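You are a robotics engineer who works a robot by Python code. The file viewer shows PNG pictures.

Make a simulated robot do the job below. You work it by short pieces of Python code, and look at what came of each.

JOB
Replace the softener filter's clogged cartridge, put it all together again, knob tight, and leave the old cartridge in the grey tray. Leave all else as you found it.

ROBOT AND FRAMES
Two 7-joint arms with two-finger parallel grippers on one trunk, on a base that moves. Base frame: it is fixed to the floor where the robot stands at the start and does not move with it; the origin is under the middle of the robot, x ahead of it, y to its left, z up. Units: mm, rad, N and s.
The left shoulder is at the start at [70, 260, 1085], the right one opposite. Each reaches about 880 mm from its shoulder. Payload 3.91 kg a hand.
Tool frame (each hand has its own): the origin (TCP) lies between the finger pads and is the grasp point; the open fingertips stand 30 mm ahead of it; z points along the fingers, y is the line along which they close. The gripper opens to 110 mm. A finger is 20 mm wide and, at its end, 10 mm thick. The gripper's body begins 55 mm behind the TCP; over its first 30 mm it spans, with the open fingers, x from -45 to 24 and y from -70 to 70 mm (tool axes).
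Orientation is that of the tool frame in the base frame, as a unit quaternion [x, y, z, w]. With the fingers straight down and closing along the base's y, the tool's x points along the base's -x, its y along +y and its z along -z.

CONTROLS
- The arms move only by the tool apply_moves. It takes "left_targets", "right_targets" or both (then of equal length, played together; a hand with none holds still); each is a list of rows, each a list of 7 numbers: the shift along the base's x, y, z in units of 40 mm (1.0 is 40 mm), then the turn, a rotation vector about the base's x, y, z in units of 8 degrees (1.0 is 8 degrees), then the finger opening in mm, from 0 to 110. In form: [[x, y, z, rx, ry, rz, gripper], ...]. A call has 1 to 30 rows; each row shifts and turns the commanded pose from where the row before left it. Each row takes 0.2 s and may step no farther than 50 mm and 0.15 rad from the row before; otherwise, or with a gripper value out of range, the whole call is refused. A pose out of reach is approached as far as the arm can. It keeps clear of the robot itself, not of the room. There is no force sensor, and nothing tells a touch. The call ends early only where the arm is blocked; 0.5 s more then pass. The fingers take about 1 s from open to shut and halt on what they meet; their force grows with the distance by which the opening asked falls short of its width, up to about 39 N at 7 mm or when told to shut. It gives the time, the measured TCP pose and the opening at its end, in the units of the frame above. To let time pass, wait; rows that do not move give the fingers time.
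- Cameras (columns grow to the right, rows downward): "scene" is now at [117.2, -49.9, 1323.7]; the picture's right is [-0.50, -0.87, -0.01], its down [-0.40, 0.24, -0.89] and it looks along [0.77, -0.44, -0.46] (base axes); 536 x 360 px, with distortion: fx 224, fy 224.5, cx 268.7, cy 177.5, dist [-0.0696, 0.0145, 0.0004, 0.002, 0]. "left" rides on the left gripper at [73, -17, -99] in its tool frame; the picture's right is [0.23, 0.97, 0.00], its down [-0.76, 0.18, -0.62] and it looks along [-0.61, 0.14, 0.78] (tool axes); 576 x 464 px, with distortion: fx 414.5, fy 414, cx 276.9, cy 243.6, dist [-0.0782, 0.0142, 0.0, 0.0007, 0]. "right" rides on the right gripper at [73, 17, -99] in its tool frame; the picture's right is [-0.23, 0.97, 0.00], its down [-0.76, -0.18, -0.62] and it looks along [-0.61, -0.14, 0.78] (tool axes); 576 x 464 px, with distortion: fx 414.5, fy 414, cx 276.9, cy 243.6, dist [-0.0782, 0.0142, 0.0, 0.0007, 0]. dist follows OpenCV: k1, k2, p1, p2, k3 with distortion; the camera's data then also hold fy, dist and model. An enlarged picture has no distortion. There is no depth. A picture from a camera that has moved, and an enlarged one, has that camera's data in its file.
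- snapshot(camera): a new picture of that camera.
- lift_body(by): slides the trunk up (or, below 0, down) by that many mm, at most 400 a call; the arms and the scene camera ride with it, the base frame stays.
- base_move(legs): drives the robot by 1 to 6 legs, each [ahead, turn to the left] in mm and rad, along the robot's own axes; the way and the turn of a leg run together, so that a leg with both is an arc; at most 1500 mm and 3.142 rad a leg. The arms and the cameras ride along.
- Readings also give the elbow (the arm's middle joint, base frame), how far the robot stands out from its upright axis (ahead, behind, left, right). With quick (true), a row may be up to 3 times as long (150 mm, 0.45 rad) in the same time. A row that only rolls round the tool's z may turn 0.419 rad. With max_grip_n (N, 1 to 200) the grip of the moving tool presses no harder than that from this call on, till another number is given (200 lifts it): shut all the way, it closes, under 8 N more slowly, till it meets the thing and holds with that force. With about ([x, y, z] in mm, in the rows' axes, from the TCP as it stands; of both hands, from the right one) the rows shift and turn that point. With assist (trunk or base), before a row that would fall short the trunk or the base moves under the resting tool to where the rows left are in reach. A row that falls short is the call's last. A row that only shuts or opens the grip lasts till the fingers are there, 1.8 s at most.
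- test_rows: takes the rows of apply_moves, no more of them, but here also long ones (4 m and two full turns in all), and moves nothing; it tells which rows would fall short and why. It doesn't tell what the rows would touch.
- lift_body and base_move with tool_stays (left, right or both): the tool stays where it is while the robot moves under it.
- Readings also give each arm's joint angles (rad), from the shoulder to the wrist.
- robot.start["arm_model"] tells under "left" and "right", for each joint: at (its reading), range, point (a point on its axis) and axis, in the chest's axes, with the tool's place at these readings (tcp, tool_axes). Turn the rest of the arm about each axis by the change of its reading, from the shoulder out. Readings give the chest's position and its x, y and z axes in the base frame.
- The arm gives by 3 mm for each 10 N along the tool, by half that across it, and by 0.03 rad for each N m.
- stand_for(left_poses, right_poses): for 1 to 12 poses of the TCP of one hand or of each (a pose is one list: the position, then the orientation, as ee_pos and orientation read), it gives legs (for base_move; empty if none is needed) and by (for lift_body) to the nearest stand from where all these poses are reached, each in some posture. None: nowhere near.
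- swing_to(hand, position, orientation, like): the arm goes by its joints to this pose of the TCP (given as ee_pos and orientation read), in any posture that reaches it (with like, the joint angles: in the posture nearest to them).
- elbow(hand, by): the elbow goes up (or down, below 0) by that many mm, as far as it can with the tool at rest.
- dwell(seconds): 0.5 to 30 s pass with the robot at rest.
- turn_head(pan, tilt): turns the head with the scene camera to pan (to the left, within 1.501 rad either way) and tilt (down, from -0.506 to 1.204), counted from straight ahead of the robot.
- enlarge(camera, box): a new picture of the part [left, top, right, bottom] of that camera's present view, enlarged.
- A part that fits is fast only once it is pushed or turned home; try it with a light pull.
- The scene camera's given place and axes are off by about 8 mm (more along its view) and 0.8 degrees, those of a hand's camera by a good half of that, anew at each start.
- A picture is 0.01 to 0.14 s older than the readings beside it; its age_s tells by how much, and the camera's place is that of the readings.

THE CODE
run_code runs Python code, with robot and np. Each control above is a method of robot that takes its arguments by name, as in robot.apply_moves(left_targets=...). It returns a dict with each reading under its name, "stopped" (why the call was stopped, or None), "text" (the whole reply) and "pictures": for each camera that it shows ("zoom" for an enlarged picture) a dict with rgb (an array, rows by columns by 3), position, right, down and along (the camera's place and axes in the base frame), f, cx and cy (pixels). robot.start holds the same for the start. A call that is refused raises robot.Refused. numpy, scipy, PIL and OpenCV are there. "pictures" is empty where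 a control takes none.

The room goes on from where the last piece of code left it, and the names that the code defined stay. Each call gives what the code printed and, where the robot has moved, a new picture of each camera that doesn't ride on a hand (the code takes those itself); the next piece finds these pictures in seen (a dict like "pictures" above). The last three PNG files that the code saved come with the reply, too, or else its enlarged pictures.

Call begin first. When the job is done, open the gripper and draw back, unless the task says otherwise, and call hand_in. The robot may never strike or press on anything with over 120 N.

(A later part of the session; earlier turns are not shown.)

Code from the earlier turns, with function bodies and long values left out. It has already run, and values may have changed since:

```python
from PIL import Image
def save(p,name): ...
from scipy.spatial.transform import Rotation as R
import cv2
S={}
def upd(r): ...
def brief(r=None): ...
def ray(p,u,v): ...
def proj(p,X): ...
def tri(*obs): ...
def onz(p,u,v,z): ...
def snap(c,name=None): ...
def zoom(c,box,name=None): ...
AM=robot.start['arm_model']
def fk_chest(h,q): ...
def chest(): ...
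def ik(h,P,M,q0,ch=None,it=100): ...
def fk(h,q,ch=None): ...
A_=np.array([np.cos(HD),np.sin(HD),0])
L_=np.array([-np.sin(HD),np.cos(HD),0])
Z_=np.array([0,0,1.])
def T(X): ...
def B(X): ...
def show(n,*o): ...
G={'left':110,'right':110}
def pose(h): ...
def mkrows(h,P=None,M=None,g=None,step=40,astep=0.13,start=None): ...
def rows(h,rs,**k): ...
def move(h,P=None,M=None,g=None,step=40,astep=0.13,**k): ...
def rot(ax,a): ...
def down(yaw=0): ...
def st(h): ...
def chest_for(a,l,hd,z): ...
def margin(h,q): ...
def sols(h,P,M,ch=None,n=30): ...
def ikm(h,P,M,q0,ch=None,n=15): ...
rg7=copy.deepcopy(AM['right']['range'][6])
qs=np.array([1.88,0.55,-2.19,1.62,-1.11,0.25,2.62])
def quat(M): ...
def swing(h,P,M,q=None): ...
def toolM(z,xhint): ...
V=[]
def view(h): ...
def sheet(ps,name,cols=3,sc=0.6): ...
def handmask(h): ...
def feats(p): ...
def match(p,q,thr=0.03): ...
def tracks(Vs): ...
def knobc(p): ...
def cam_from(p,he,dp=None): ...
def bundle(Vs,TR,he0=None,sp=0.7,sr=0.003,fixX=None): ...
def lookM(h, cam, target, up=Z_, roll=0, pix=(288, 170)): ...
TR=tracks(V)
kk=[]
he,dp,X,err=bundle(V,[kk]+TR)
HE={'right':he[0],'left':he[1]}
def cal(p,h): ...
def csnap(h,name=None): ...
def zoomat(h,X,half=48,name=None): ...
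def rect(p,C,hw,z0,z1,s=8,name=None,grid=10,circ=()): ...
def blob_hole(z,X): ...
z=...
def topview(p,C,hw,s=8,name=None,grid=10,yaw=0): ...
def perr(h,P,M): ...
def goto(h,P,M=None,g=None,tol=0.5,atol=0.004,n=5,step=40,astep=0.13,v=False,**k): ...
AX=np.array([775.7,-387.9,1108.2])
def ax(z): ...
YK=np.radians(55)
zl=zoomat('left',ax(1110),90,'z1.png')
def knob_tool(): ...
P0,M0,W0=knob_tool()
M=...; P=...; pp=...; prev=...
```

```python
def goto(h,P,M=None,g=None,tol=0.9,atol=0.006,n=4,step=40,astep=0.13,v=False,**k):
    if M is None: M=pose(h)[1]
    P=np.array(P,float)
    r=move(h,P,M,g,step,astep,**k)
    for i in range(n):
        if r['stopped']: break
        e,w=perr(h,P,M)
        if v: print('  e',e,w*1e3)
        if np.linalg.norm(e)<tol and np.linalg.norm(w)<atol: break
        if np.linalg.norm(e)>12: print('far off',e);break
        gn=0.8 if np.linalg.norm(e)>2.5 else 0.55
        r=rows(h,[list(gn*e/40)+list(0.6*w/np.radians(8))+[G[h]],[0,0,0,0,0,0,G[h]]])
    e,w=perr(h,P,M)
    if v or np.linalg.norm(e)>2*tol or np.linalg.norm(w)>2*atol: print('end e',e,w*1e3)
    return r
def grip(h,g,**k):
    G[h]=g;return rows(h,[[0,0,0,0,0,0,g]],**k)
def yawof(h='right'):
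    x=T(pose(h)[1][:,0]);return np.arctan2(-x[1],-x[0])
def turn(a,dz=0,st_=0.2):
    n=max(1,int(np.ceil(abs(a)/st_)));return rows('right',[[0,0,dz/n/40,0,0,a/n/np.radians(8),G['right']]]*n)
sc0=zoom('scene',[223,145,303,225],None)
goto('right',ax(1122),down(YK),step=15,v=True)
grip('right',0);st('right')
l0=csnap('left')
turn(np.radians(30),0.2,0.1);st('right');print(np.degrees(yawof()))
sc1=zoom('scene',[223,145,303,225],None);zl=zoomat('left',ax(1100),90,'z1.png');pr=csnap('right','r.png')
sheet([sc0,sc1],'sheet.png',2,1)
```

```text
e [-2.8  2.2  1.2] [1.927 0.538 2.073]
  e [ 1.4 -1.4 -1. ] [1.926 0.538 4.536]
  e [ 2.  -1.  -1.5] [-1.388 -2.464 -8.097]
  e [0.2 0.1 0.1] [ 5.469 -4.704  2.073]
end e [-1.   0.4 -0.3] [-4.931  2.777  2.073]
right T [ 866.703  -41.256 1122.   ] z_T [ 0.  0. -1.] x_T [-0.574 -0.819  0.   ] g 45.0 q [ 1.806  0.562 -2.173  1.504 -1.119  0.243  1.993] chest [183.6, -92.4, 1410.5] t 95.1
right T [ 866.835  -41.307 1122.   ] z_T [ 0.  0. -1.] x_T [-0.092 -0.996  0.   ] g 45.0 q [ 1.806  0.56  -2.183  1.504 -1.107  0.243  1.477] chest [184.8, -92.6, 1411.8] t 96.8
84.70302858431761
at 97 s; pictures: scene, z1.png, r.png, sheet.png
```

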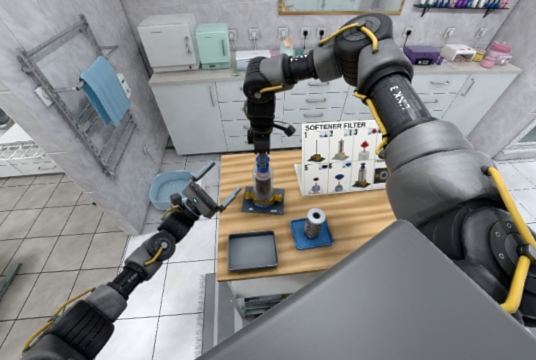

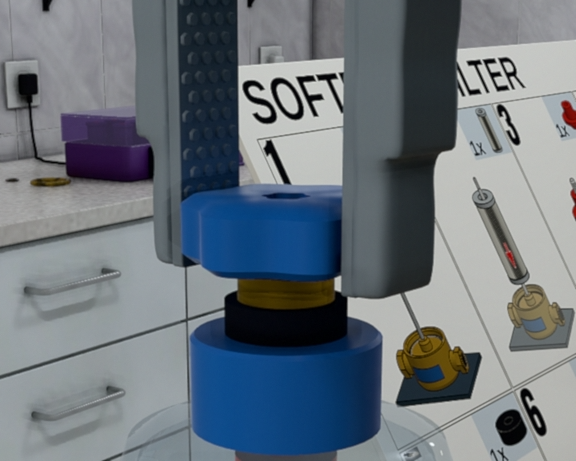

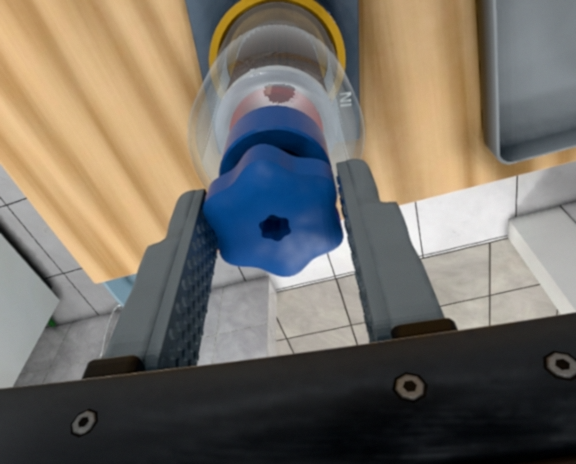

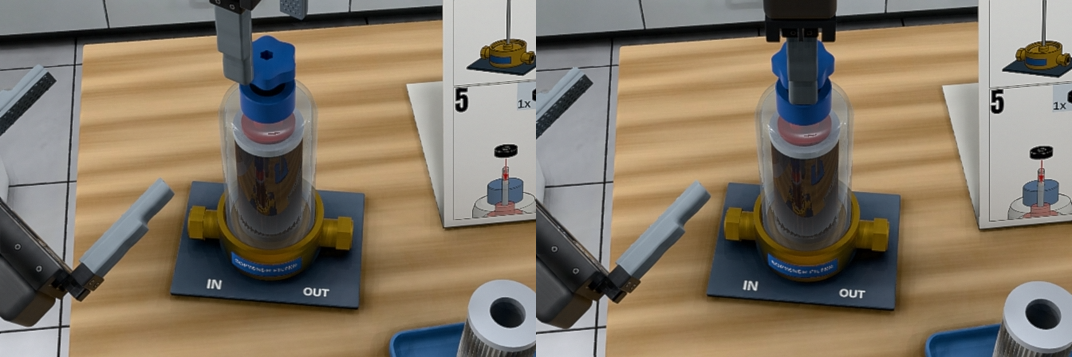

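```python
turn(np.radians(210),1.0,0.2);st('right');print(np.degrees(yawof()))
grip('right',70);st('right')
zl=zoomat('left',ax(1095),70);rect(zl,AX,35,1065,1125,10,'m1.png')
```

```text
right T [ 867.036  -41.765 1121.7  ] z_T [-0.002  0.001 -1.   ] x_T [-0.424  0.906  0.001] g 45.0 q [ 1.829  0.555 -2.21   1.517 -1.089  0.257 -2.18 ] chest [186.6, -93.0, 1408.6] t 101.5
-64.92571282500289
right T [ 866.283  -42.534 1123.9  ] z_T [ 0.001  0.004 -1.   ] x_T [-0.424  0.906  0.003] g 69.9 q [ 1.831  0.559 -2.208  1.518 -1.089  0.255 -2.182] chest [186.1, -92.9, 1408.6] t 103.0
at 103 s; pictures: scene, m1.png
```

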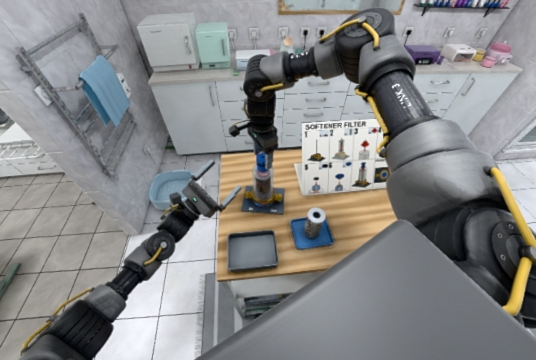

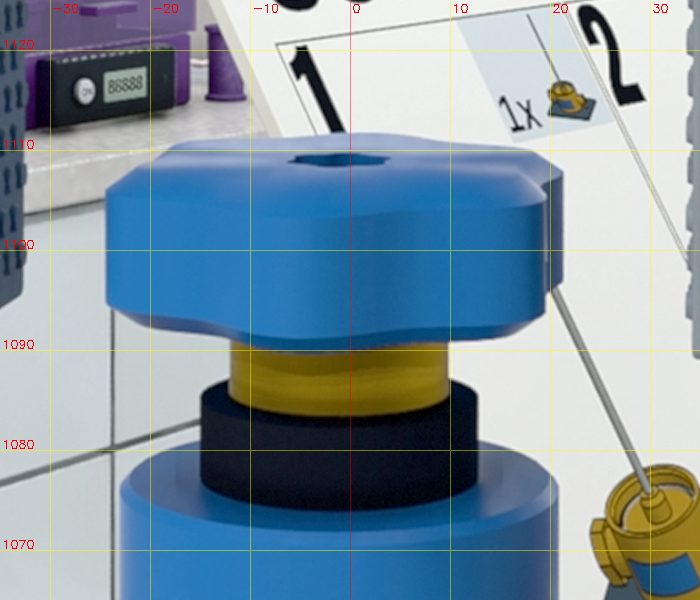

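```python
def hubz(name=None):
    zl=zoomat('left',ax(1095),70);C=AX.copy();d=C-zl['position'];d[2]=0;d/=np.linalg.norm(d);r=np.cross(d,Z_)
    def prof(rad):
        zs=np.arange(1050,1140,0.1);out=[]
        for o in(-3,-1,1):
            W=np.stack([np.full_like(zs,C[0]-d[0]*rad+r[0]*o),np.full_like(zs,C[1]-d[1]*rad+r[1]*o),zs],1);uv=proj(zl,W).astype(np.float32)
            out.append(cv2.remap(np.asarray(zl['rgb']).astype(np.float32),uv[None,:,0],uv[None,:,1],cv2.INTER_LINEAR)[0])
        return zs,np.mean(out,0)
    zs,c=prof(11);m=(c[:,0]>c[:,2]+25)&(c[:,1]>c[:,2]+15)&(zs>1080);hb=zs[m].min() if m.any() else np.nan
    zs,c=prof(14);m=(c.max(1)<45)&(zs>1070)&(zs<1084);wb=zs[m].min() if m.any() else np.nan
    return hb,wb,rect(zl,AX,35,1065,1135,5,name)
h0=hubz();print(h0[:2]);ZK=1123.2;tot=240;ims=[h0[2]]
def stroke():
    global ZK,tot
    grip('right',70);turn(-np.radians(240),0,0.4);goto('right',ax(ZK),down(YK),n=2);grip('right',0)
    turn(np.radians(240),1.2,0.25);ZK+=1.2;tot+=240;a=hubz()
    rows('right',[[0,0,2/40,0,0,0,0]]*2+[[0]*7]);b=hubz();zt=S['right_ee_pos'][2]
    print(tot,'hub-washer',round(a[0]-a[1],1),'pulled',round(b[0]-b[1],1),'z',zt,'g',S['right_grip_width'],'yaw',np.degrees(yawof()));ims.append(b[2])
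    free=not (b[0]-b[1]-(a[0]-a[1])<1.5)
    if not free: rows('right',[[0,0,-2/40,0,0,0,0]]*2)
    return free
for i in range(3):
    if stroke(): print('free');break
sheet(ims,'sheet.png',4,1)
```

```text
(np.float64(1085.9999999999673), np.float64(1077.599999999975))
480 hub-washer 9.4 pulled 9.3 z 1124.8 g 44.8 yaw -65.08788603298073
end e [ 1.5 -0.9  1.1] [-0.227  8.242 -1.78 ]
720 hub-washer 10.1 pulled 10.1 z 1124.8 g 45.0 yaw -64.84606526229268
960 hub-washer 10.8 pulled 10.9 z 1125.9 g 44.8 yaw -64.76426166673897
at 136 s; pictures: scene, sheet.png
```

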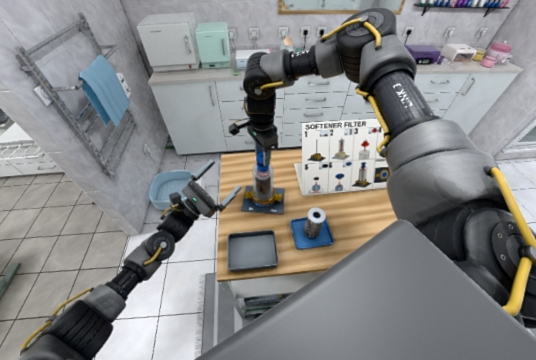

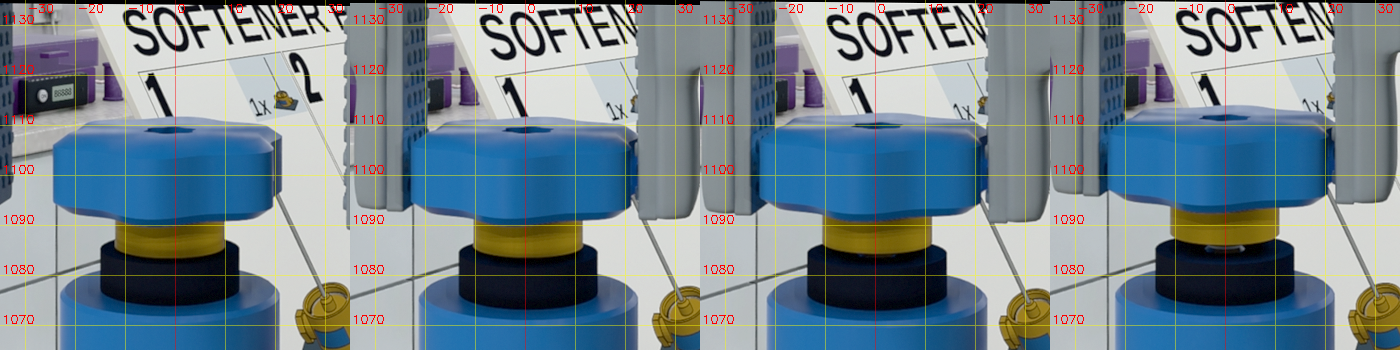

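```python
def stroke():
    global ZK,tot
    ZK=1122+tot/360*1.25
    grip('right',70);turn(-np.radians(240),0,0.4);goto('right',ax(ZK),down(YK),n=2);grip('right',0)
    turn(np.radians(240),1.0,0.25);tot+=240;a=hubz()
    rows('right',[[0,0,2/40,0,0,0,0]]*2+[[0]*7]);b=hubz();zt=S['right_ee_pos'][2]
    print(tot,'hub-washer',round(a[0]-a[1],1),'pulled',round(b[0]-b[1],1),'z',zt,'g',S['right_grip_width'],'yaw',np.degrees(yawof()));ims.append(b[2])
    free=not (b[0]-b[1]-(a[0]-a[1])<1.2)
    if not free: rows('right',[[0,0,-2/40,0,0,0,0]]*2)
    return free
ims=[]
for i in range(4):
    if stroke(): print('free');break
sheet(ims,'sheet.png',4,1)
```

```text
end e [-0.5    0.2    2.233] [-1.388 -2.464 -1.78 ]
1200 hub-washer 11.7 pulled 11.8 z 1125.6 g 44.9 yaw -64.6016027242215
1440 hub-washer 12.6 pulled 12.6 z 1127.1 g 45.0 yaw -64.43923483797603
1680 hub-washer 13.8 pulled 17.6 z 1131.3 g 44.7 yaw -64.60062898671276
free
at 170 s; pictures: scene, sheet.png
```

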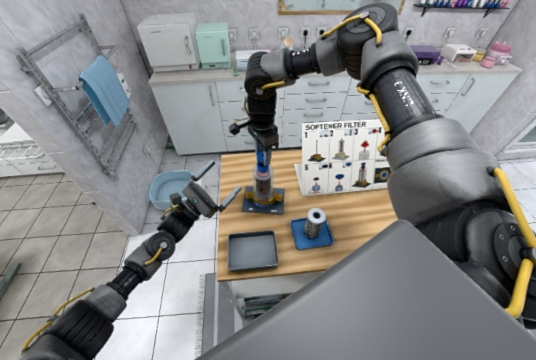

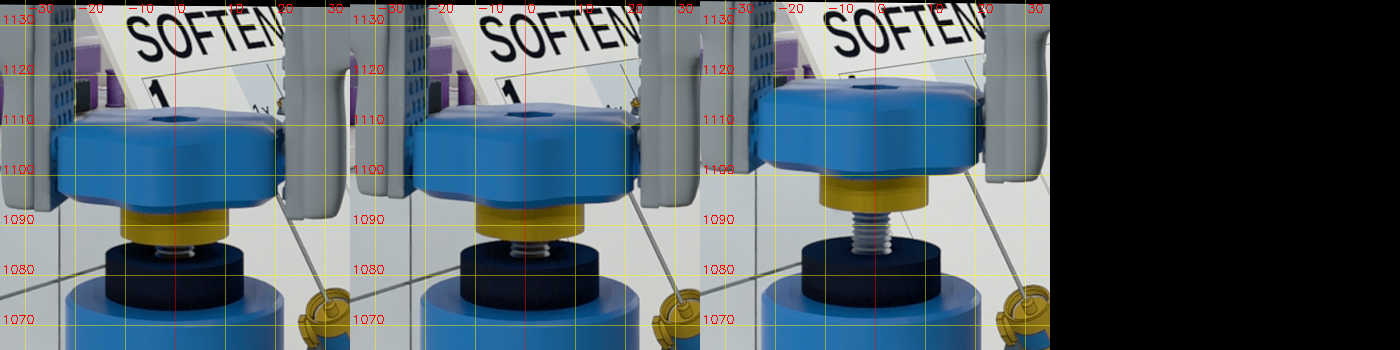

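```python
rows('right',[[0,0,5/40,0,0,0,0]]*6);st('right')
zl=zoomat('left',ax(1110),80);rect(zl,AX,35,1065,1155,9,'m1.png')
AM['right']['range'][6]=[-10,10]
for a in(630,720,800):
  for l in(-330,-420,-520):
    ms=[];j7=[]
    for z in(890,1000,1100,1150):
        qq,ok=ikm('right',B([a,l,z]),down(0.96),qs,None,25);ms.append(margin('right',qq)[:6].min() if ok else -1);j7.append(qq[6])
    print(a,l,np.round(ms,2),np.round(j7,2))
AM['right']['range'][6]=rg7
```

```text
right T [ 866.048  -42.747 1161.4  ] z_T [ 0.002  0.006 -1.   ] x_T [-0.426  0.905  0.004] g 44.7 q [ 1.911  0.564 -2.217  1.545 -1.122  0.307 -2.176] chest [185.0, -93.3, 1411.3] t 171.1
630 -330 [ 0.53  0.24  0.04 -1.  ] [1.46 1.71 1.9  1.94]
630 -420 [0.65 0.38 0.21 0.16] [1.23 1.38 1.48 1.51]
630 -520 [0.86 0.6  0.46 0.4 ] [1.09 1.15 1.18 1.17]
720 -330 [ 0.64  0.37  0.06 -1.  ] [1.42 1.59 1.72 1.77]
720 -420 [0.72 0.47 0.47 0.43] [1.19 1.3  1.48 1.49]
720 -520 [0.84 0.76 0.6  0.52] [1.   1.11 1.2  1.19]
800 -330 [0.59 0.36 0.16 0.04] [1.33 1.45 1.55 1.57]
800 -420 [ 0.63  0.38  0.07 -1.  ] [1.11 1.19 1.23 1.26]
800 -520 [0.71 0.42 0.15 0.57] [0.91 0.9  0.91 1.17]
at 171 s; pictures: scene, m1.png
```

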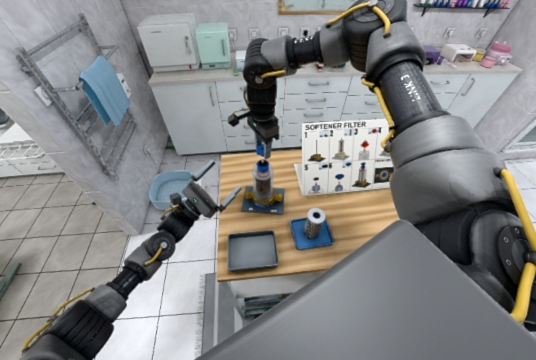

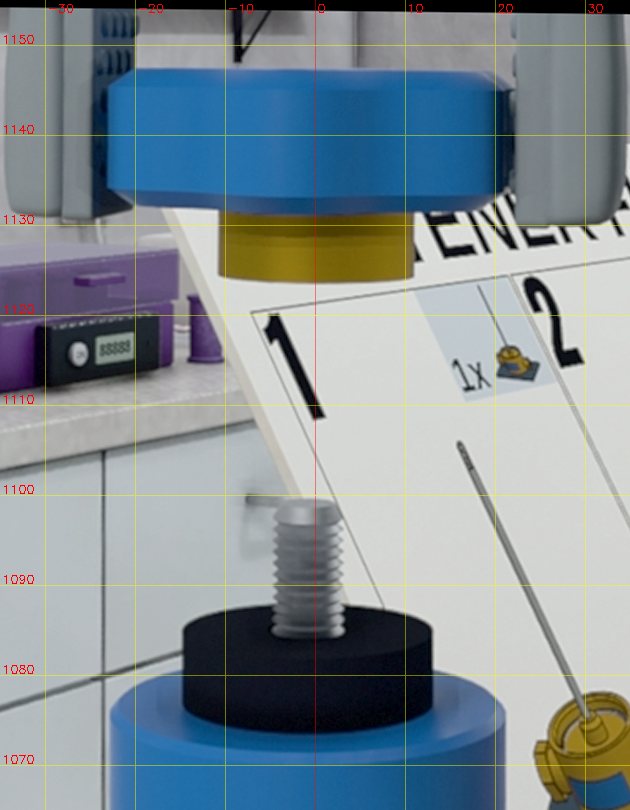

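```python
XT=T(X);nl=np.array([len(t) for t in [kk]+TR]);m=(err<0.7)&(XT[:,2]>845)&(XT[:,2]<872)&(nl>=3)&(XT[:,0]>560)&(XT[:,0]<1150)&(XT[:,1]<140)&(XT[:,1]>-720)
print(np.histogram(XT[m,2],np.arange(850,873,1)))
print(XT[m&(XT[:,2]<862)].round(1))
def pathrows(h,wps,step=40,astep=0.13):
    cur=pose(h);rs=[]
    for P,M in wps:
        M=cur[1] if M is None else M;rs+=mkrows(h,P,M,None,step,astep,start=cur);cur=(np.array(P,float),M)
    return rs
def test(h,wps):
    r=robot.test_rows(**{h+'_targets':[[float(x) for x in a] for a in pathrows(h,wps,step=60,astep=0.3)]});print(r['text'])
turn(-np.radians(240),0,0.35);st('right')
test('right',[(B([790,-150,1130]),down(YK)),(B([790,-310,1030]),None),(B([700,-420,960]),None),(B([640,-420,890]),None)])
```

```text
(array([0, 0, 0, 0, 0, 0, 1, 2, 2, 0, 3, 2, 1, 2, 0, 0, 3, 8, 8, 1, 0, 1]), array([850, 851, 852, 853, 854, 855, 856, 857, 858, 859, 860, 861, 862,
       863, 864, 865, 866, 867, 868, 869, 870, 871, 872]))
[[ 828.3 -120.8  861.8]
 [ 741.1 -118.7  860.6]
 [ 785.2   48.6  857.4]
 [ 874.1 -618.   858.1]
 [1042.9 -200.9  858.8]
 [1011.3 -201.1  860.8]
 [1028.9 -185.   857.1]
 [ 939.6 -203.   861.3]
 [ 960.8 -201.5  860.4]
 [ 626.9  134.1  856.8]]
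right T [ 865.682  -42.908 1162.   ] z_T [ 0.004  0.001 -1.   ] x_T [-0.569 -0.823 -0.003] g 44.7 q [ 1.854  0.59  -2.086  1.525 -1.232  0.258  1.97 ] chest [185.3, -91.8, 1408.9] t 173.9
every row is in reach
at 174 s; pictures: scene
```

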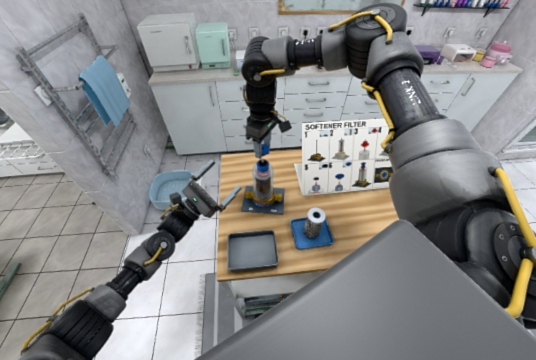

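```python
def path(h,wps,step=35,astep=0.13): return rows(h,pathrows(h,wps,step,astep))
PK=B([640,-420,894.5])
path('right',[(B([790,-150,1130]),down(YK)),(B([790,-310,1035]),None),(B([700,-420,970]),None),(PK+[0,0,30],None)]);st('right')
goto('right',PK+[0,0,12],down(YK))
P,M=lookM('left',B([640,60,1060]),B([640,-420,900]),pix=(288,190));print(T(P),T(M[:,2]))
pr=csnap('right','r.png')
```

```text
right T [ 640.412 -422.014  923.9  ] z_T [-0.004  0.002 -1.   ] x_T [-0.575 -0.818  0.001] g 44.7 q [ 1.358  1.532 -2.395  1.918 -0.578 -0.3    1.288] chest [185.4, -92.7, 1411.3] t 178.0
[ 643.378  -52.235 1008.671] [ 0.023 -0.975  0.22 ]
at 180 s; pictures: scene, r.png
```

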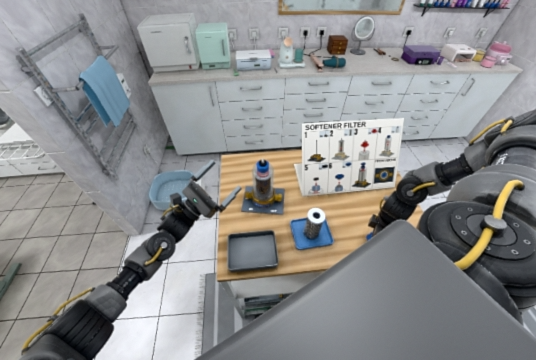

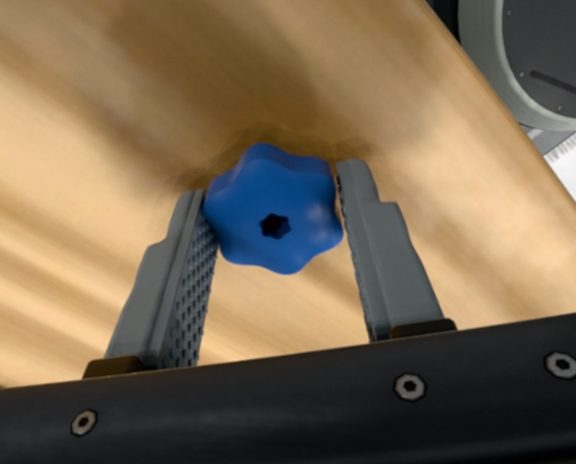

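```python
def dz(d,h='right',n=1): 
    return rows(h,[[0,0,d/n/40,0,0,0,G[h]]]*n+[[0,0,0,0,0,0,G[h]]])
goto('right',PK+[0,0,4],down(YK),step=5);print(S['right_ee_pos'])
for i in range(4):
    dz(-1.8);print(S['right_ee_pos'])
```

```text
[415.9, -642.4, 899.5]
[418.4, -642.6, 896.5]
[418.2, -642.7, 897.0]
[418.3, -642.4, 897.0]
[418.2, -642.3, 897.0]
at 186 s; pictures: scene
```

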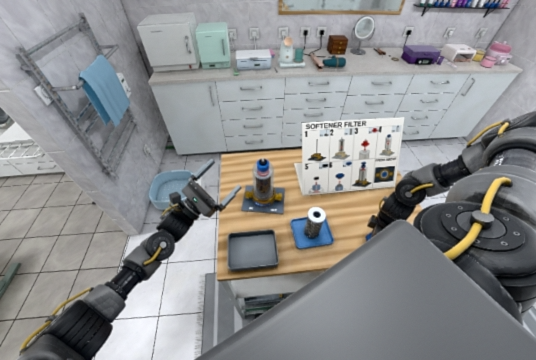

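```python
dz(2);print(S['right_ee_pos']);dz(1.5);print(S['right_ee_pos'])
PKp=pose('right')
grip('right',70);print(S['right_ee_pos']);dz(40,n=3);st('right')
pr=csnap('right','r.png')
z=zoomat('right',PKp[0]-[0,0,14],80);d,c,a=blob_hole(z,PKp[0]-[0,0,14]);KN=onz(z,*c,882.5);print(KN,PKp[0])
```

```text
[418.3, -642.4, 897.0]
[418.3, -642.4, 897.0]
[416.9, -644.6, 895.3]
right T [ 642.305 -420.853  935.1  ] z_T [ 0.002  0.001 -1.   ] x_T [-0.574 -0.819 -0.002] g 69.7 q [ 1.178  1.559 -2.169  1.936 -0.627 -0.304  1.285] chest [184.7, -92.4, 1413.0] t 188.6
[ 418.421 -642.739  882.5  ] [ 418.3 -642.4  897. ]
at 189 s; pictures: scene, r.png
```

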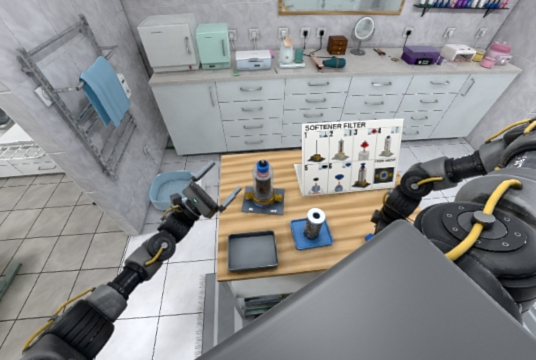

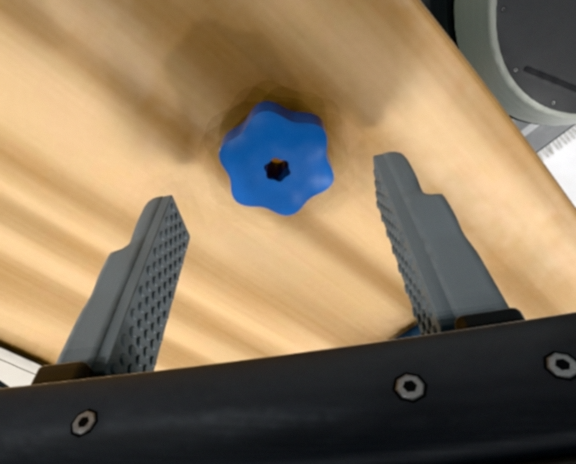

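```python
YW=np.radians(120)
path('right',[(B([700,-420,975]),down(YK)),(B([790,-310,1035]),None),(B([790,-150,1135]),None),(ax(1160),None)]);st('right')
goto('right',ax(1135),down(YW),g=46,astep=0.14)
zr=zoomat('right',ax(1090),70);topview(zr,ax(1086),25,12,'t.png')
goto('right',ax(1113),down(YW),step=8);goto('right',ax(1110.6),down(YW),step=8,tol=0.8);st('right')
zl=zoomat('left',ax(1090),70);rect(zl,AX,40,1060,1120,9,'m1.png');
```

```text
right T [ 864.69   -42.143 1159.   ] z_T [ 0.002  0.001 -1.   ] x_T [-0.575 -0.818 -0.002] g 69.7 q [ 1.834  0.588 -2.072  1.522 -1.237  0.248  1.977] chest [185.3, -93.6, 1412.3] t 193.5
end e [ 1.6  0.7 -1. ] [ 5.645  0.307 -0.282]
end e [-0.3 -0.7 -1.6] [0.    0.    1.054]
right T [ 866.245  -41.458 1112.2  ] z_T [ 0.  0. -1.] x_T [ 0.499 -0.867  0.   ] g 45.9 q [ 1.784  0.562 -2.173  1.496 -1.107  0.227  0.853] chest [185.2, -93.2, 1411.8] t 204.7
at 205 s; pictures: scene, t.png, m1.png
```

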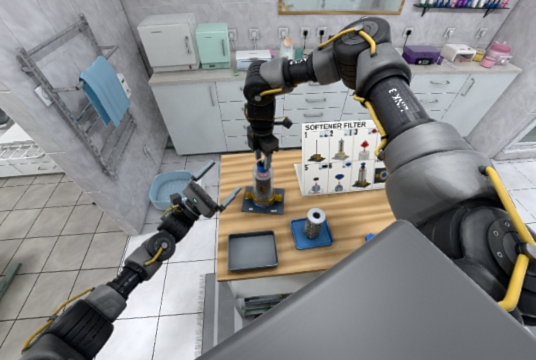

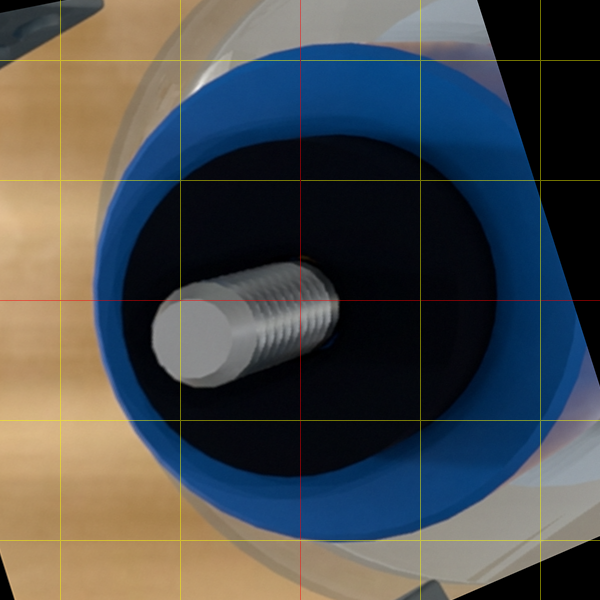

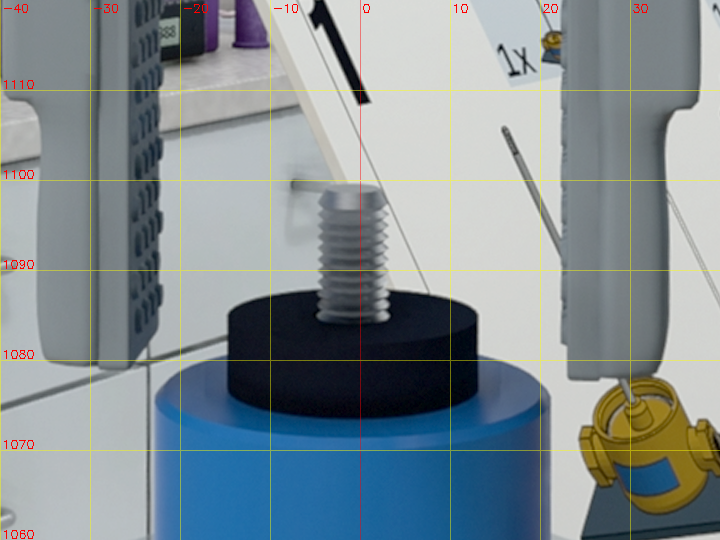

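```python
dz(-1.5);print(S['right_ee_pos']);grip('right',0,max_grip_n=25);rows('right',[[0]*7]*3);st('right');PWg=pose('right')
zl=zoomat('left',ax(1090),70);a=rect(zl,AX,40,1060,1135,6)
zr0=zoomat('right',ax(1086),70)
dz(36,n=9);st('right')
zl=zoomat('left',ax(1100),80);b=rect(zl,AX,40,1060,1135,6);sheet([a,b],'m1.png',2,1)
zr=zoomat('right',pose('right')[0]-[0,0,24],70);sheet([zr0,zr],'z1.png',2,1)
```

```text
[775.4, -388.4, 1109.0]
right T [ 866.425  -42.362 1109.3  ] z_T [ 0.003  0.001 -1.   ] x_T [ 0.504 -0.864  0.   ] g 26.7 q [ 1.78   0.565 -2.169  1.499 -1.105  0.218  0.853] chest [185.3, -93.3, 1411.8] t 207.4
right T [ 866.517  -42.322 1146.7  ] z_T [ 0.003  0.001 -1.   ] x_T [ 0.504 -0.864  0.   ] g 26.7 q [ 1.845  0.571 -2.149  1.517 -1.164  0.262  0.853] chest [185.3, -93.2, 1411.8] t 209.8
at 210 s; pictures: scene, m1.png, z1.png
```

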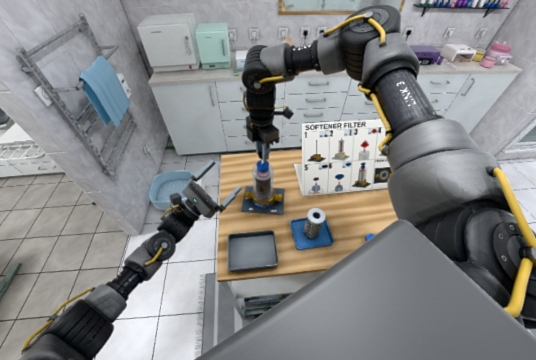

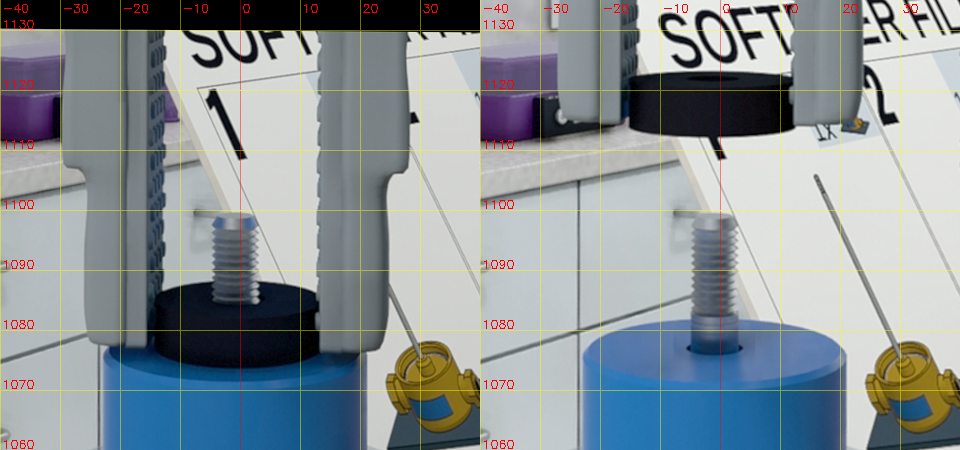

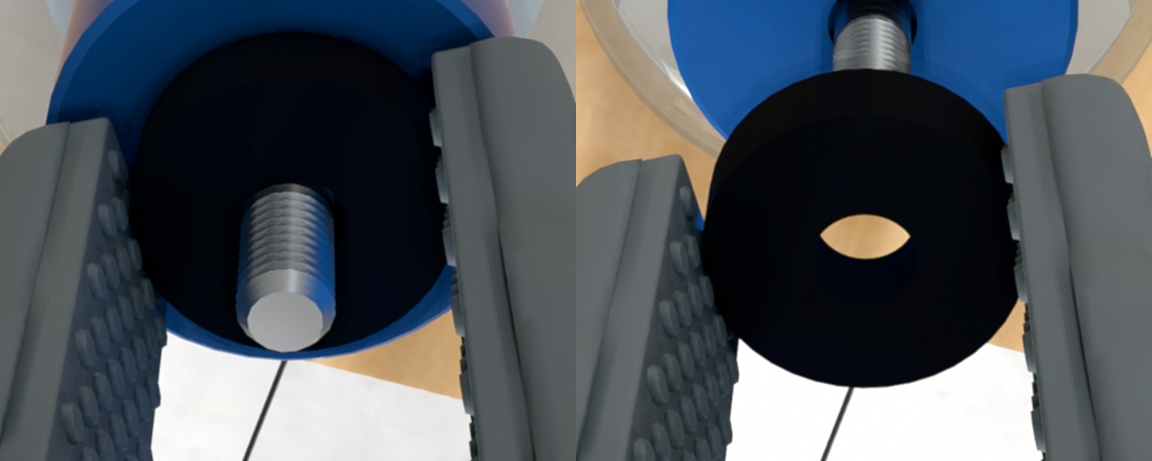

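```python
def touch(P,M,h='right',over=3.0,stp=1.5,nmax=8):
    # P: expected pose at contact
    goto(h,np.array(P)+[0,0,12],M);goto(h,np.array(P)+[0,0,3],M,step=5,n=1);z0=S[h+'_ee_pos'][2];c=0;log=[z0]
    for i in range(nmax):
        dz(-stp,h);c+=stp;z=S[h+'_ee_pos'][2];log.append(z)
        if z-(z0-c)>over: break
    else: print('no contact',log);return False
    dz(z-(z0-c)-1.0,h);print('contact',log,S[h+'_ee_pos']);return True
PW=B([715,-385,892.5])
wp=[(ax(1160),None),(B([790,-150,1130]),down(YW)),(B([790,-310,1035]),None),(B([740,-370,970]),None),(PW+[0,0,30],None)]
test('right',wp);path('right',wp);st('right')
ok=touch(PW,down(YW));PWp=pose('right');pr=csnap('right','r.png')
```

```text
every row is in reach
right T [ 715.589 -384.303  919.5  ] z_T [ 0.002 -0.001 -1.   ] x_T [ 0.494 -0.869  0.001] g 26.7 q [ 1.258  1.37  -2.168  1.765 -0.698 -0.208  0.248] chest [184.2, -92.5, 1411.4] t 213.4
contact [895.4, 893.4, 893.8, 891.2, 890.9, 890.9, 890.8] [499.0, -641.0, 890.8]
at 222 s; pictures: scene, r.png
```

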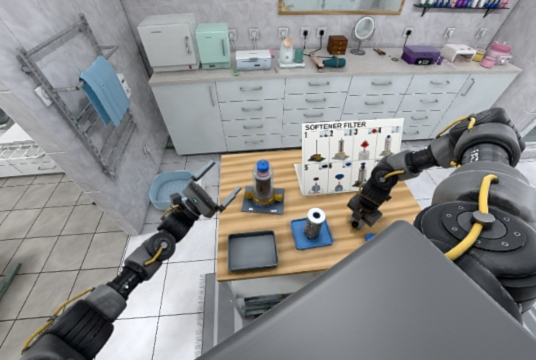

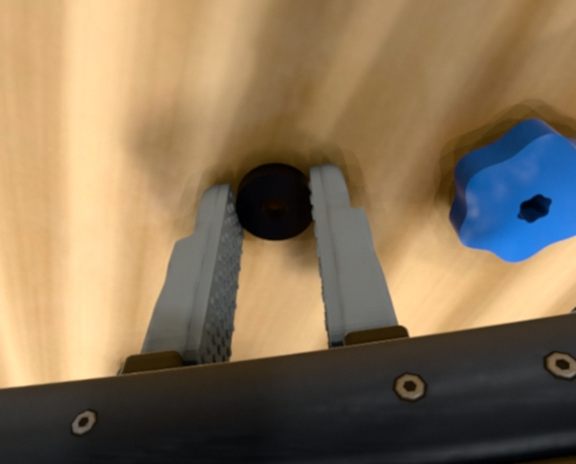

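```python
grip('right',46);dz(35,n=3)
zw=zoomat('right',PWp[0]-[0,0,24],70);topview(zw,[PWp[0][0],PWp[0][1],867.5],25,10,'t.png')
path('right',[(B([740,-370,975]),down(YW)),(B([790,-310,1035]),None),(B([790,-150,1135]),None),(ax(1160),None)]);
goto('right',ax(1135),down(YW),g=66,n=1)
goto('right',ax(1089),down(YW),step=12);st('right')
grip('right',0,max_grip_n=200);rows('right',[[0]*7]*2);st('right');PBg=pose('right')
zl=zoomat('left',ax(1075),80);rect(zl,AX,45,1030,1115,8,'m1.png');
PB=B([725,-545,1050])
test('right',[(ax(1320),None),(B([795,-190,1320]),None),(B([795,-200,1200]),None),(B([790,-330,1130]),None),(B([790,-450,1130]),None),(PB+[0,0,60],None),(PB,None)])
```

```text
right T [ 865.971  -41.579 1088.7  ] z_T [-0.001  0.003 -1.   ] x_T [ 0.504 -0.864 -0.003] g 66.5 q [ 1.684  0.576 -2.082  1.45  -1.141  0.161  0.805] chest [184.5, -91.9, 1416.3] t 232.4
right T [ 866.883  -42.16  1087.4  ] z_T [-0.007 -0.002 -1.   ] x_T [ 0.502 -0.865 -0.002] g 42.3 q [ 1.684  0.572 -2.082  1.442 -1.147  0.166  0.801] chest [184.5, -91.9, 1416.3] t 234.2
right hand would fall short: row 15, 16, 17, 18 (row 15: joint 3, 5 at its end (1 is at the shoulder); short by 60.0 mm and 0.0 rad; another posture of the arm reaches the last pose; with assist the robot looks for a place from which the rows are in reach)
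at 234 s; pictures: scene, t.png, m1.png
```

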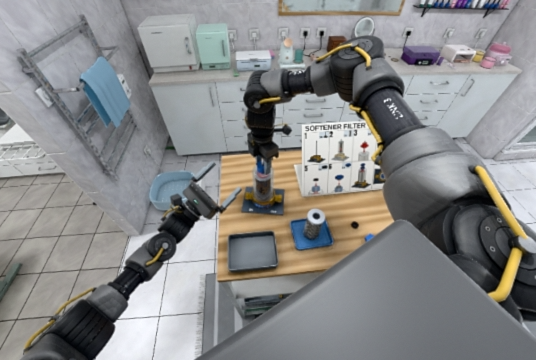

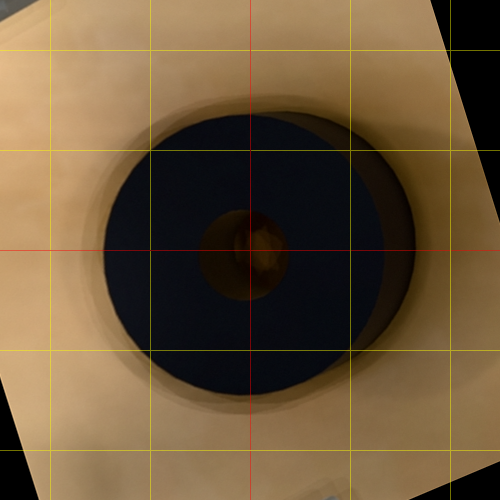

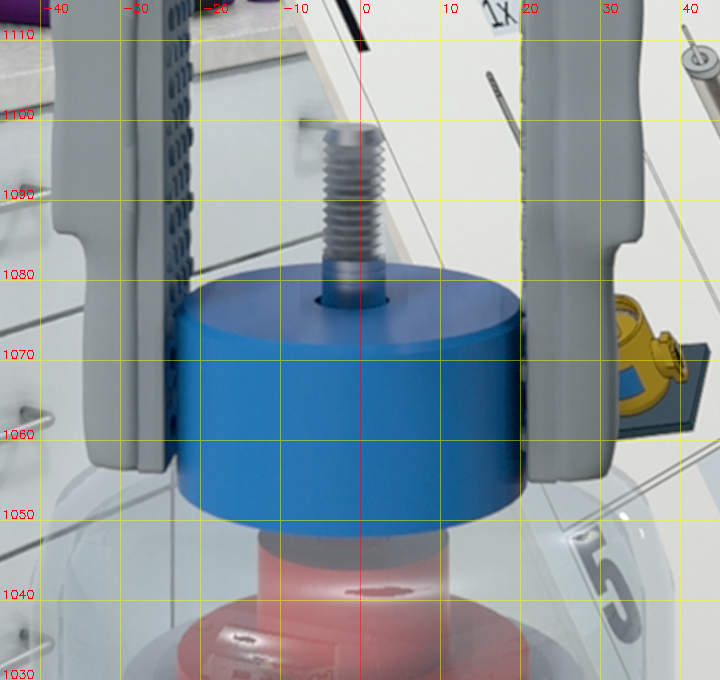

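```python
dz(25,n=6);st('right')
Pl0,Ml0=pose('left')
zs1=zoom('scene',[223,145,303,225]);
goto('right',ax(1160),down(YW),step=10,n=1);st('right')
zs2=zoom('scene',[223,145,303,225]);sheet([zs1,zs2],'sheet.png',2,1);pl=csnap('left','l.png')
for wp in([(B([795,-190,1320]),None),(B([795,-200,1200]),None),(B([800,-220,1090]),None),(B([795,-340,1085]),None),(B([795,-340,1040]),None)],
          [(B([795,-190,1320]),None),(B([795,-200,1200]),None),(B([800,-220,1085]),None),(B([795,-340,1075]),None),(B([780,-460,1075]),None),(B([730,-540,1075]),None),(B([730,-540,1040]),None)]):
    test('right',[(ax(1320),None)]+wp)
```

```text
right T [ 867.744  -42.874 1112.8  ] z_T [-0.007 -0.002 -1.   ] x_T [ 0.502 -0.865 -0.002] g 42.3 q [ 1.728  0.581 -2.065  1.47  -1.19   0.188  0.812] chest [184.7, -92.1, 1416.3] t 235.8
right T [ 865.572  -42.41  1159.9  ] z_T [ 0.004  0.001 -1.   ] x_T [ 0.502 -0.865  0.002] g 42.3 q [ 1.841  0.59  -2.072  1.524 -1.243  0.246  0.84 ] chest [184.8, -92.5, 1409.6] t 237.2
every row is in reach
every row is in reach
at 237 s; pictures: scene, sheet.png, l.png
```

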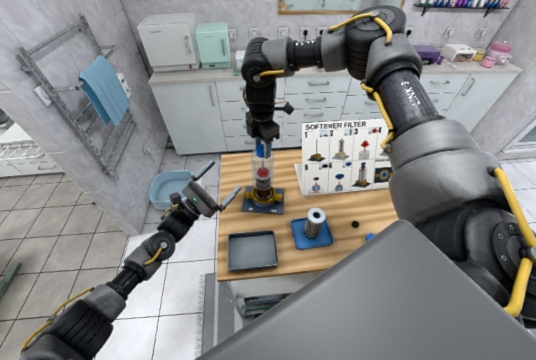

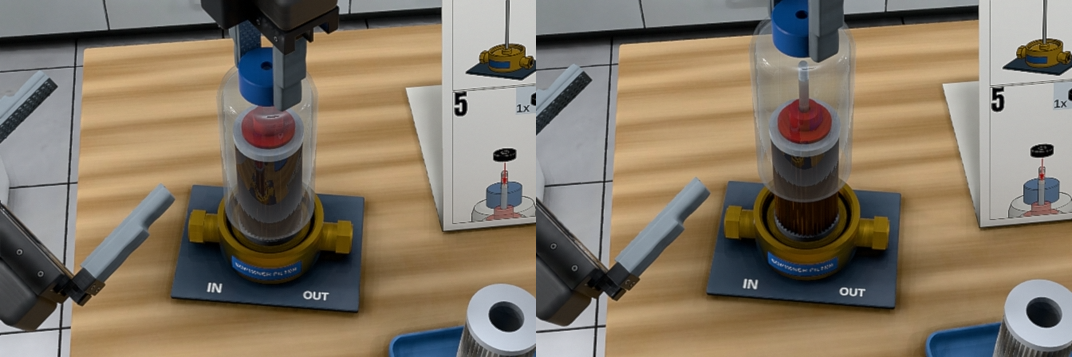

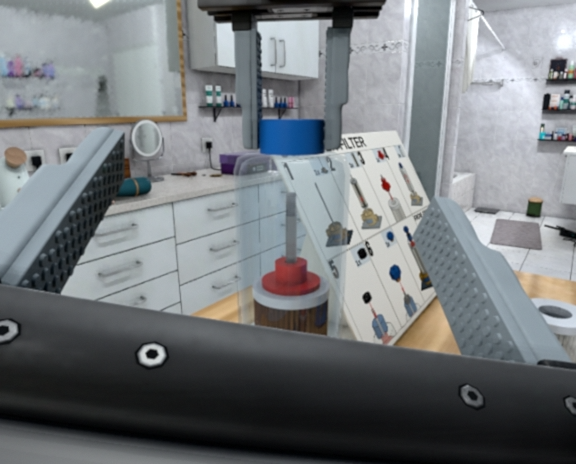

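```python
goto('right',ax(1320),down(YW),step=14,n=2);st('right')
zl=zoomat('left',ax(1110),110,'z1.png');rect(zl,AX,55,1010,1180,5,'m1.png');
zs=zoom('scene',[233,165,293,220],'z2.png')
```

```text
right T [ 866.176  -41.051 1319.7  ] z_T [-0.006 -0.004 -1.   ] x_T [ 0.502 -0.865  0.001] g 42.3 q [ 2.199  0.489 -2.239  1.456 -1.323  0.595  0.77 ] chest [184.9, -91.2, 1412.6] t 242.0
at 242 s; pictures: scene, z1.png, m1.png, z2.png
```

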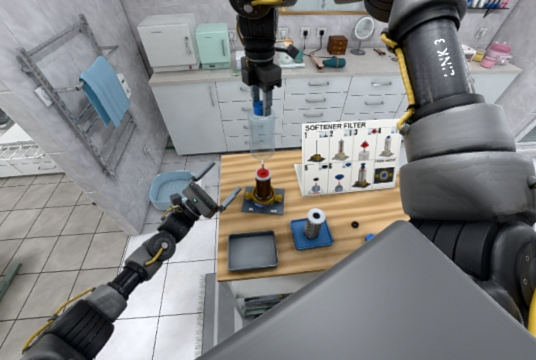

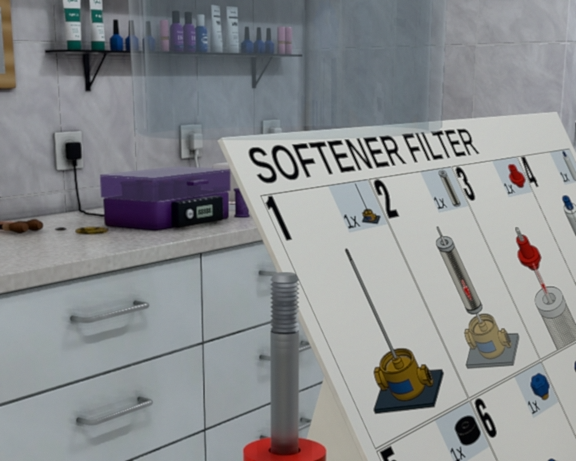

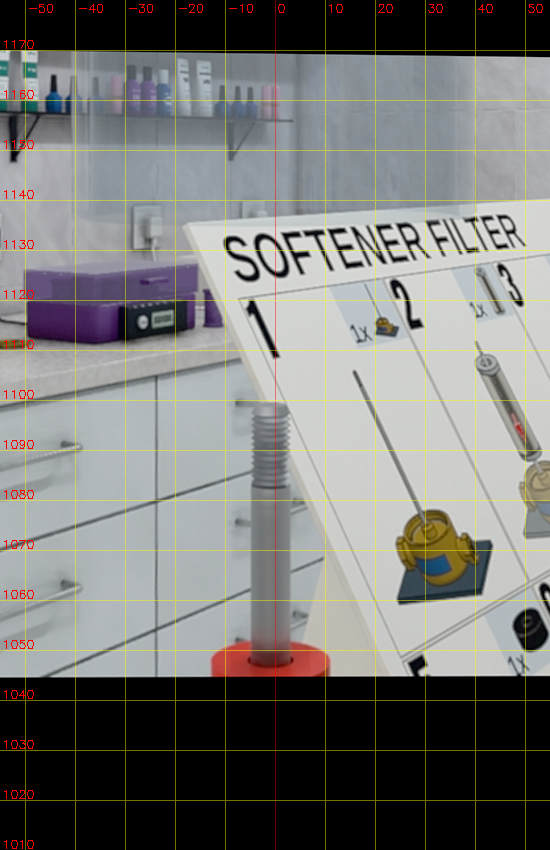

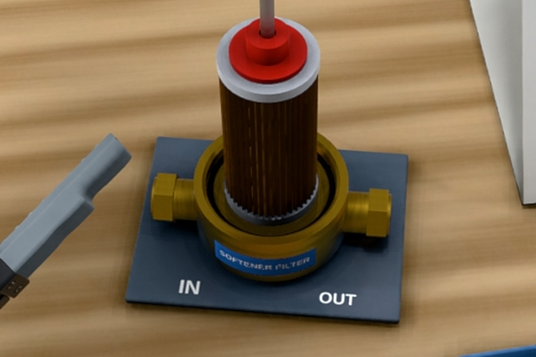

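```python
VC=[cam_from(p,HE[p['h']],dp[i]) for i,p in enumerate(V)]
def darkc(p,u,v,w=22):
    g=np.asarray(p['rgb']).astype(float).mean(2);u=int(u);v=int(v);s=g[max(0,v-w):v+w,max(0,u-w):u+w]
    n,lab,stt,cen=cv2.connectedComponentsWithStats((s<0.7*np.percentile(s,85)).astype(np.uint8),connectivity=4)
    cen=cen+[max(0,u-w),max(0,v-w)];c=[(np.hypot(*(cen[i]-[u,v])),cen[i],stt[i,4]) for i in range(1,n) if stt[i,4]>20];c.sort(key=lambda x:x[0]);return c[0]
ob=[]
for i,uv in[(14,(348,118)),(16,(467,170)),(17,(491,133)),(19,(497,114)),(1,(398,257)),(8,(420,188))]:
    d,c,a=darkc(VC[i],*uv);print(i,d,c,a);ob.append((VC[i],*c))
NC=show('new cart',*ob)
print(T(onz(VC[0],229,77,860)),T(onz(VC[14],236,179,860)))
```

```text
14 0.9077460472367485 [348.372 118.828] 819
16 1.6103366198546838 [467.382 168.436] 319
17 2.9754468303096893 [490.627 135.952] 625
19 1.448805091869254 [495.555 113.895] 209
1 0.9607713284544996 [397.76 257.93] 129
8 9.267788109852162 [429.234 187.207] 710
new cart [ 556.132 -472.876  987.018] T [ 699.585 -208.51   987.018] [2.339 0.846 0.967 0.495 0.253 3.602]
[ 868.274 -206.586  860.   ] [ 868.677 -209.236  860.   ]
at 242 s; pictures: none, as the robot has not moved
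```

```python
PB=B([735,-535,1041])
BW=[B([800,-190,1320]),B([800,-200,1200]),B([800,-220,1088]),B([797,-340,1078]),B([785,-460,1075]),PB+[0,0,34]]
test('right',[(p,down(YW)) for p in BW])
path('right',[(p,down(YW)) for p in BW[:3]],step=28);st('right');zs=zoom('scene',[250,120,400,260],'z1.png')
```

```text
every row is in reach
right T [ 800.087 -220.423 1089.6  ] z_T [ 0.001  0.002 -1.   ] x_T [ 0.497 -0.868 -0.001] g 42.3 q [ 1.843  1.063 -2.222  1.911 -1.148  0.     0.733] chest [185.1, -93.2, 1409.7] t 245.7
at 246 s; pictures: scene, z1.png
```

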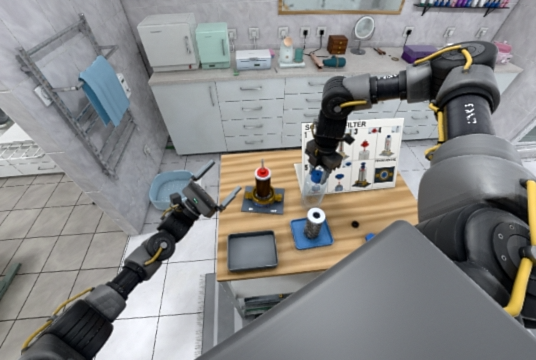

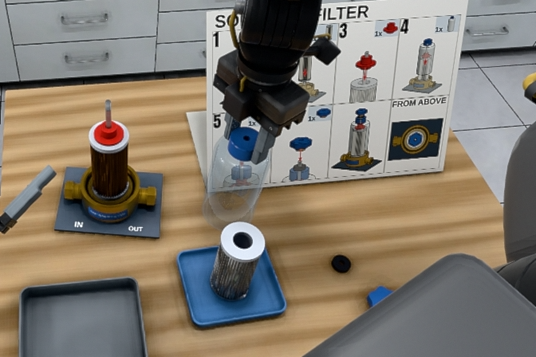

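```python
path('right',[(p,down(YW)) for p in BW[3:]],step=25);st('right')
ok=touch(PB,down(YW));PBp=pose('right');st('right');zs=zoom('scene',[320,130,450,260],'z1.png');pr=csnap('right','r.png')
```

```text
right T [ 733.63  -536.115 1074.2  ] z_T [ 0.004 -0.001 -1.   ] x_T [ 0.502 -0.865  0.003] g 42.3 q [ 1.597  1.756 -1.881  1.595 -1.3   -0.016 -0.237] chest [185.2, -94.0, 1413.9] t 249.4
contact [1044.8, 1043.2, 1042.7, 1042.7, 1042.7] [456.9, -785.3, 1042.7]
right T [ 734.742 -534.423 1042.7  ] z_T [-0.004 -0.005 -1.   ] x_T [ 0.499 -0.867  0.003] g 42.3 q [ 1.555  1.717 -1.983  1.569 -1.162 -0.002 -0.222] chest [185.3, -92.7, 1414.1] t 254.8
at 255 s; pictures: scene, z1.png, r.png
```

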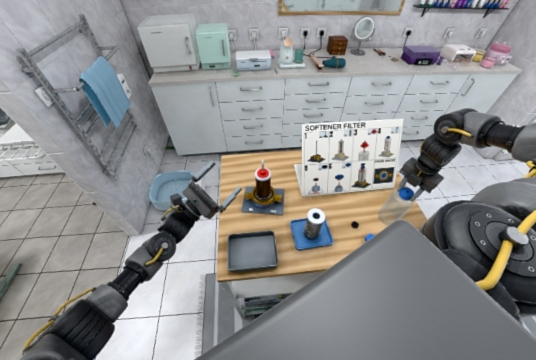

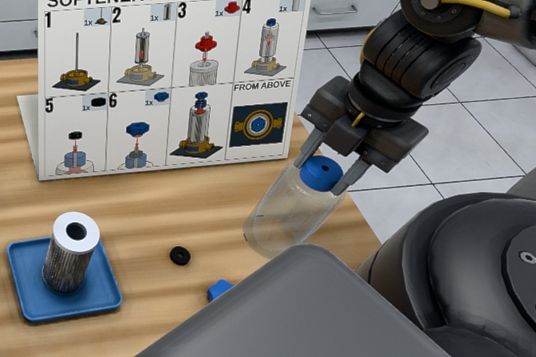

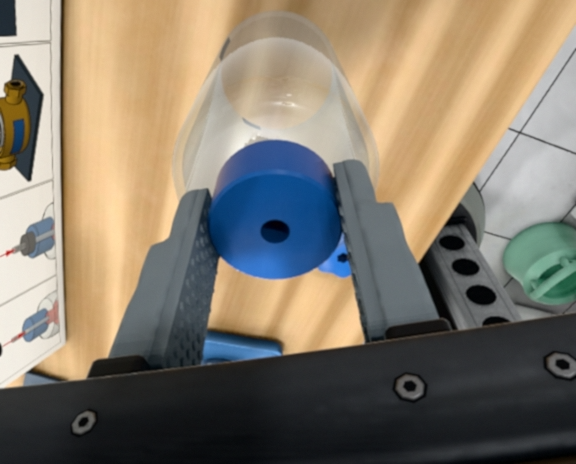

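```python
grip('right',66);goto('right',PBp[0]+[0,0,38],down(YW),step=12,n=0);st('right');pr=csnap('right','r.png')
path('right',[(B([785,-460,1078]),down(YW)),(B([797,-340,1078]),None),(B([797,-220,1095]),None),(B([800,-140,1150]),None),(ax(1160),None)],step=30)
goto('right',ax(1135),down(YW),g=50,n=1)
P,M=lookM('left',B([700,190,1120]),ax(1070),pix=(288,190));print(T(P));move('left',P,M);st('left')
goto('right',ax(1067),down(YW),step=12);st('right')
zl=zoomat('left',ax(1055),90);rect(zl,AX,45,1010,1105,8,'m1.png');
```

```text
end e [ 1.1  0.9 -1.4] [-5.646 -0.307  8.188]
right T [ 734.098 -535.69  1082.1  ] z_T [-0.003  0.005 -1.   ] x_T [ 0.493 -0.87  -0.006] g 65.5 q [ 1.562  1.756 -1.831  1.595 -1.319 -0.002 -0.227] chest [185.5, -92.8, 1414.2] t 257.4
[ 771.782   95.54  1085.834]
left T [ 771.732   95.676 1085.7  ] z_T [ 0.563 -0.743  0.362] x_T [-0.398  0.139  0.907] g 109.8 q [ 0.689  0.012 -1.265  0.918  0.117  0.819 -2.602] chest [185.1, -91.6, 1411.3] t 266.3
right T [ 866.59   -41.743 1067.2  ] z_T [-0.001  0.004 -1.   ] x_T [ 0.497 -0.868 -0.004] g 50.4 q [ 1.663  0.565 -2.114  1.44  -1.098  0.154  0.817] chest [184.9, -91.3, 1411.3] t 270.0
at 270 s; pictures: scene, r.png, m1.png
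```

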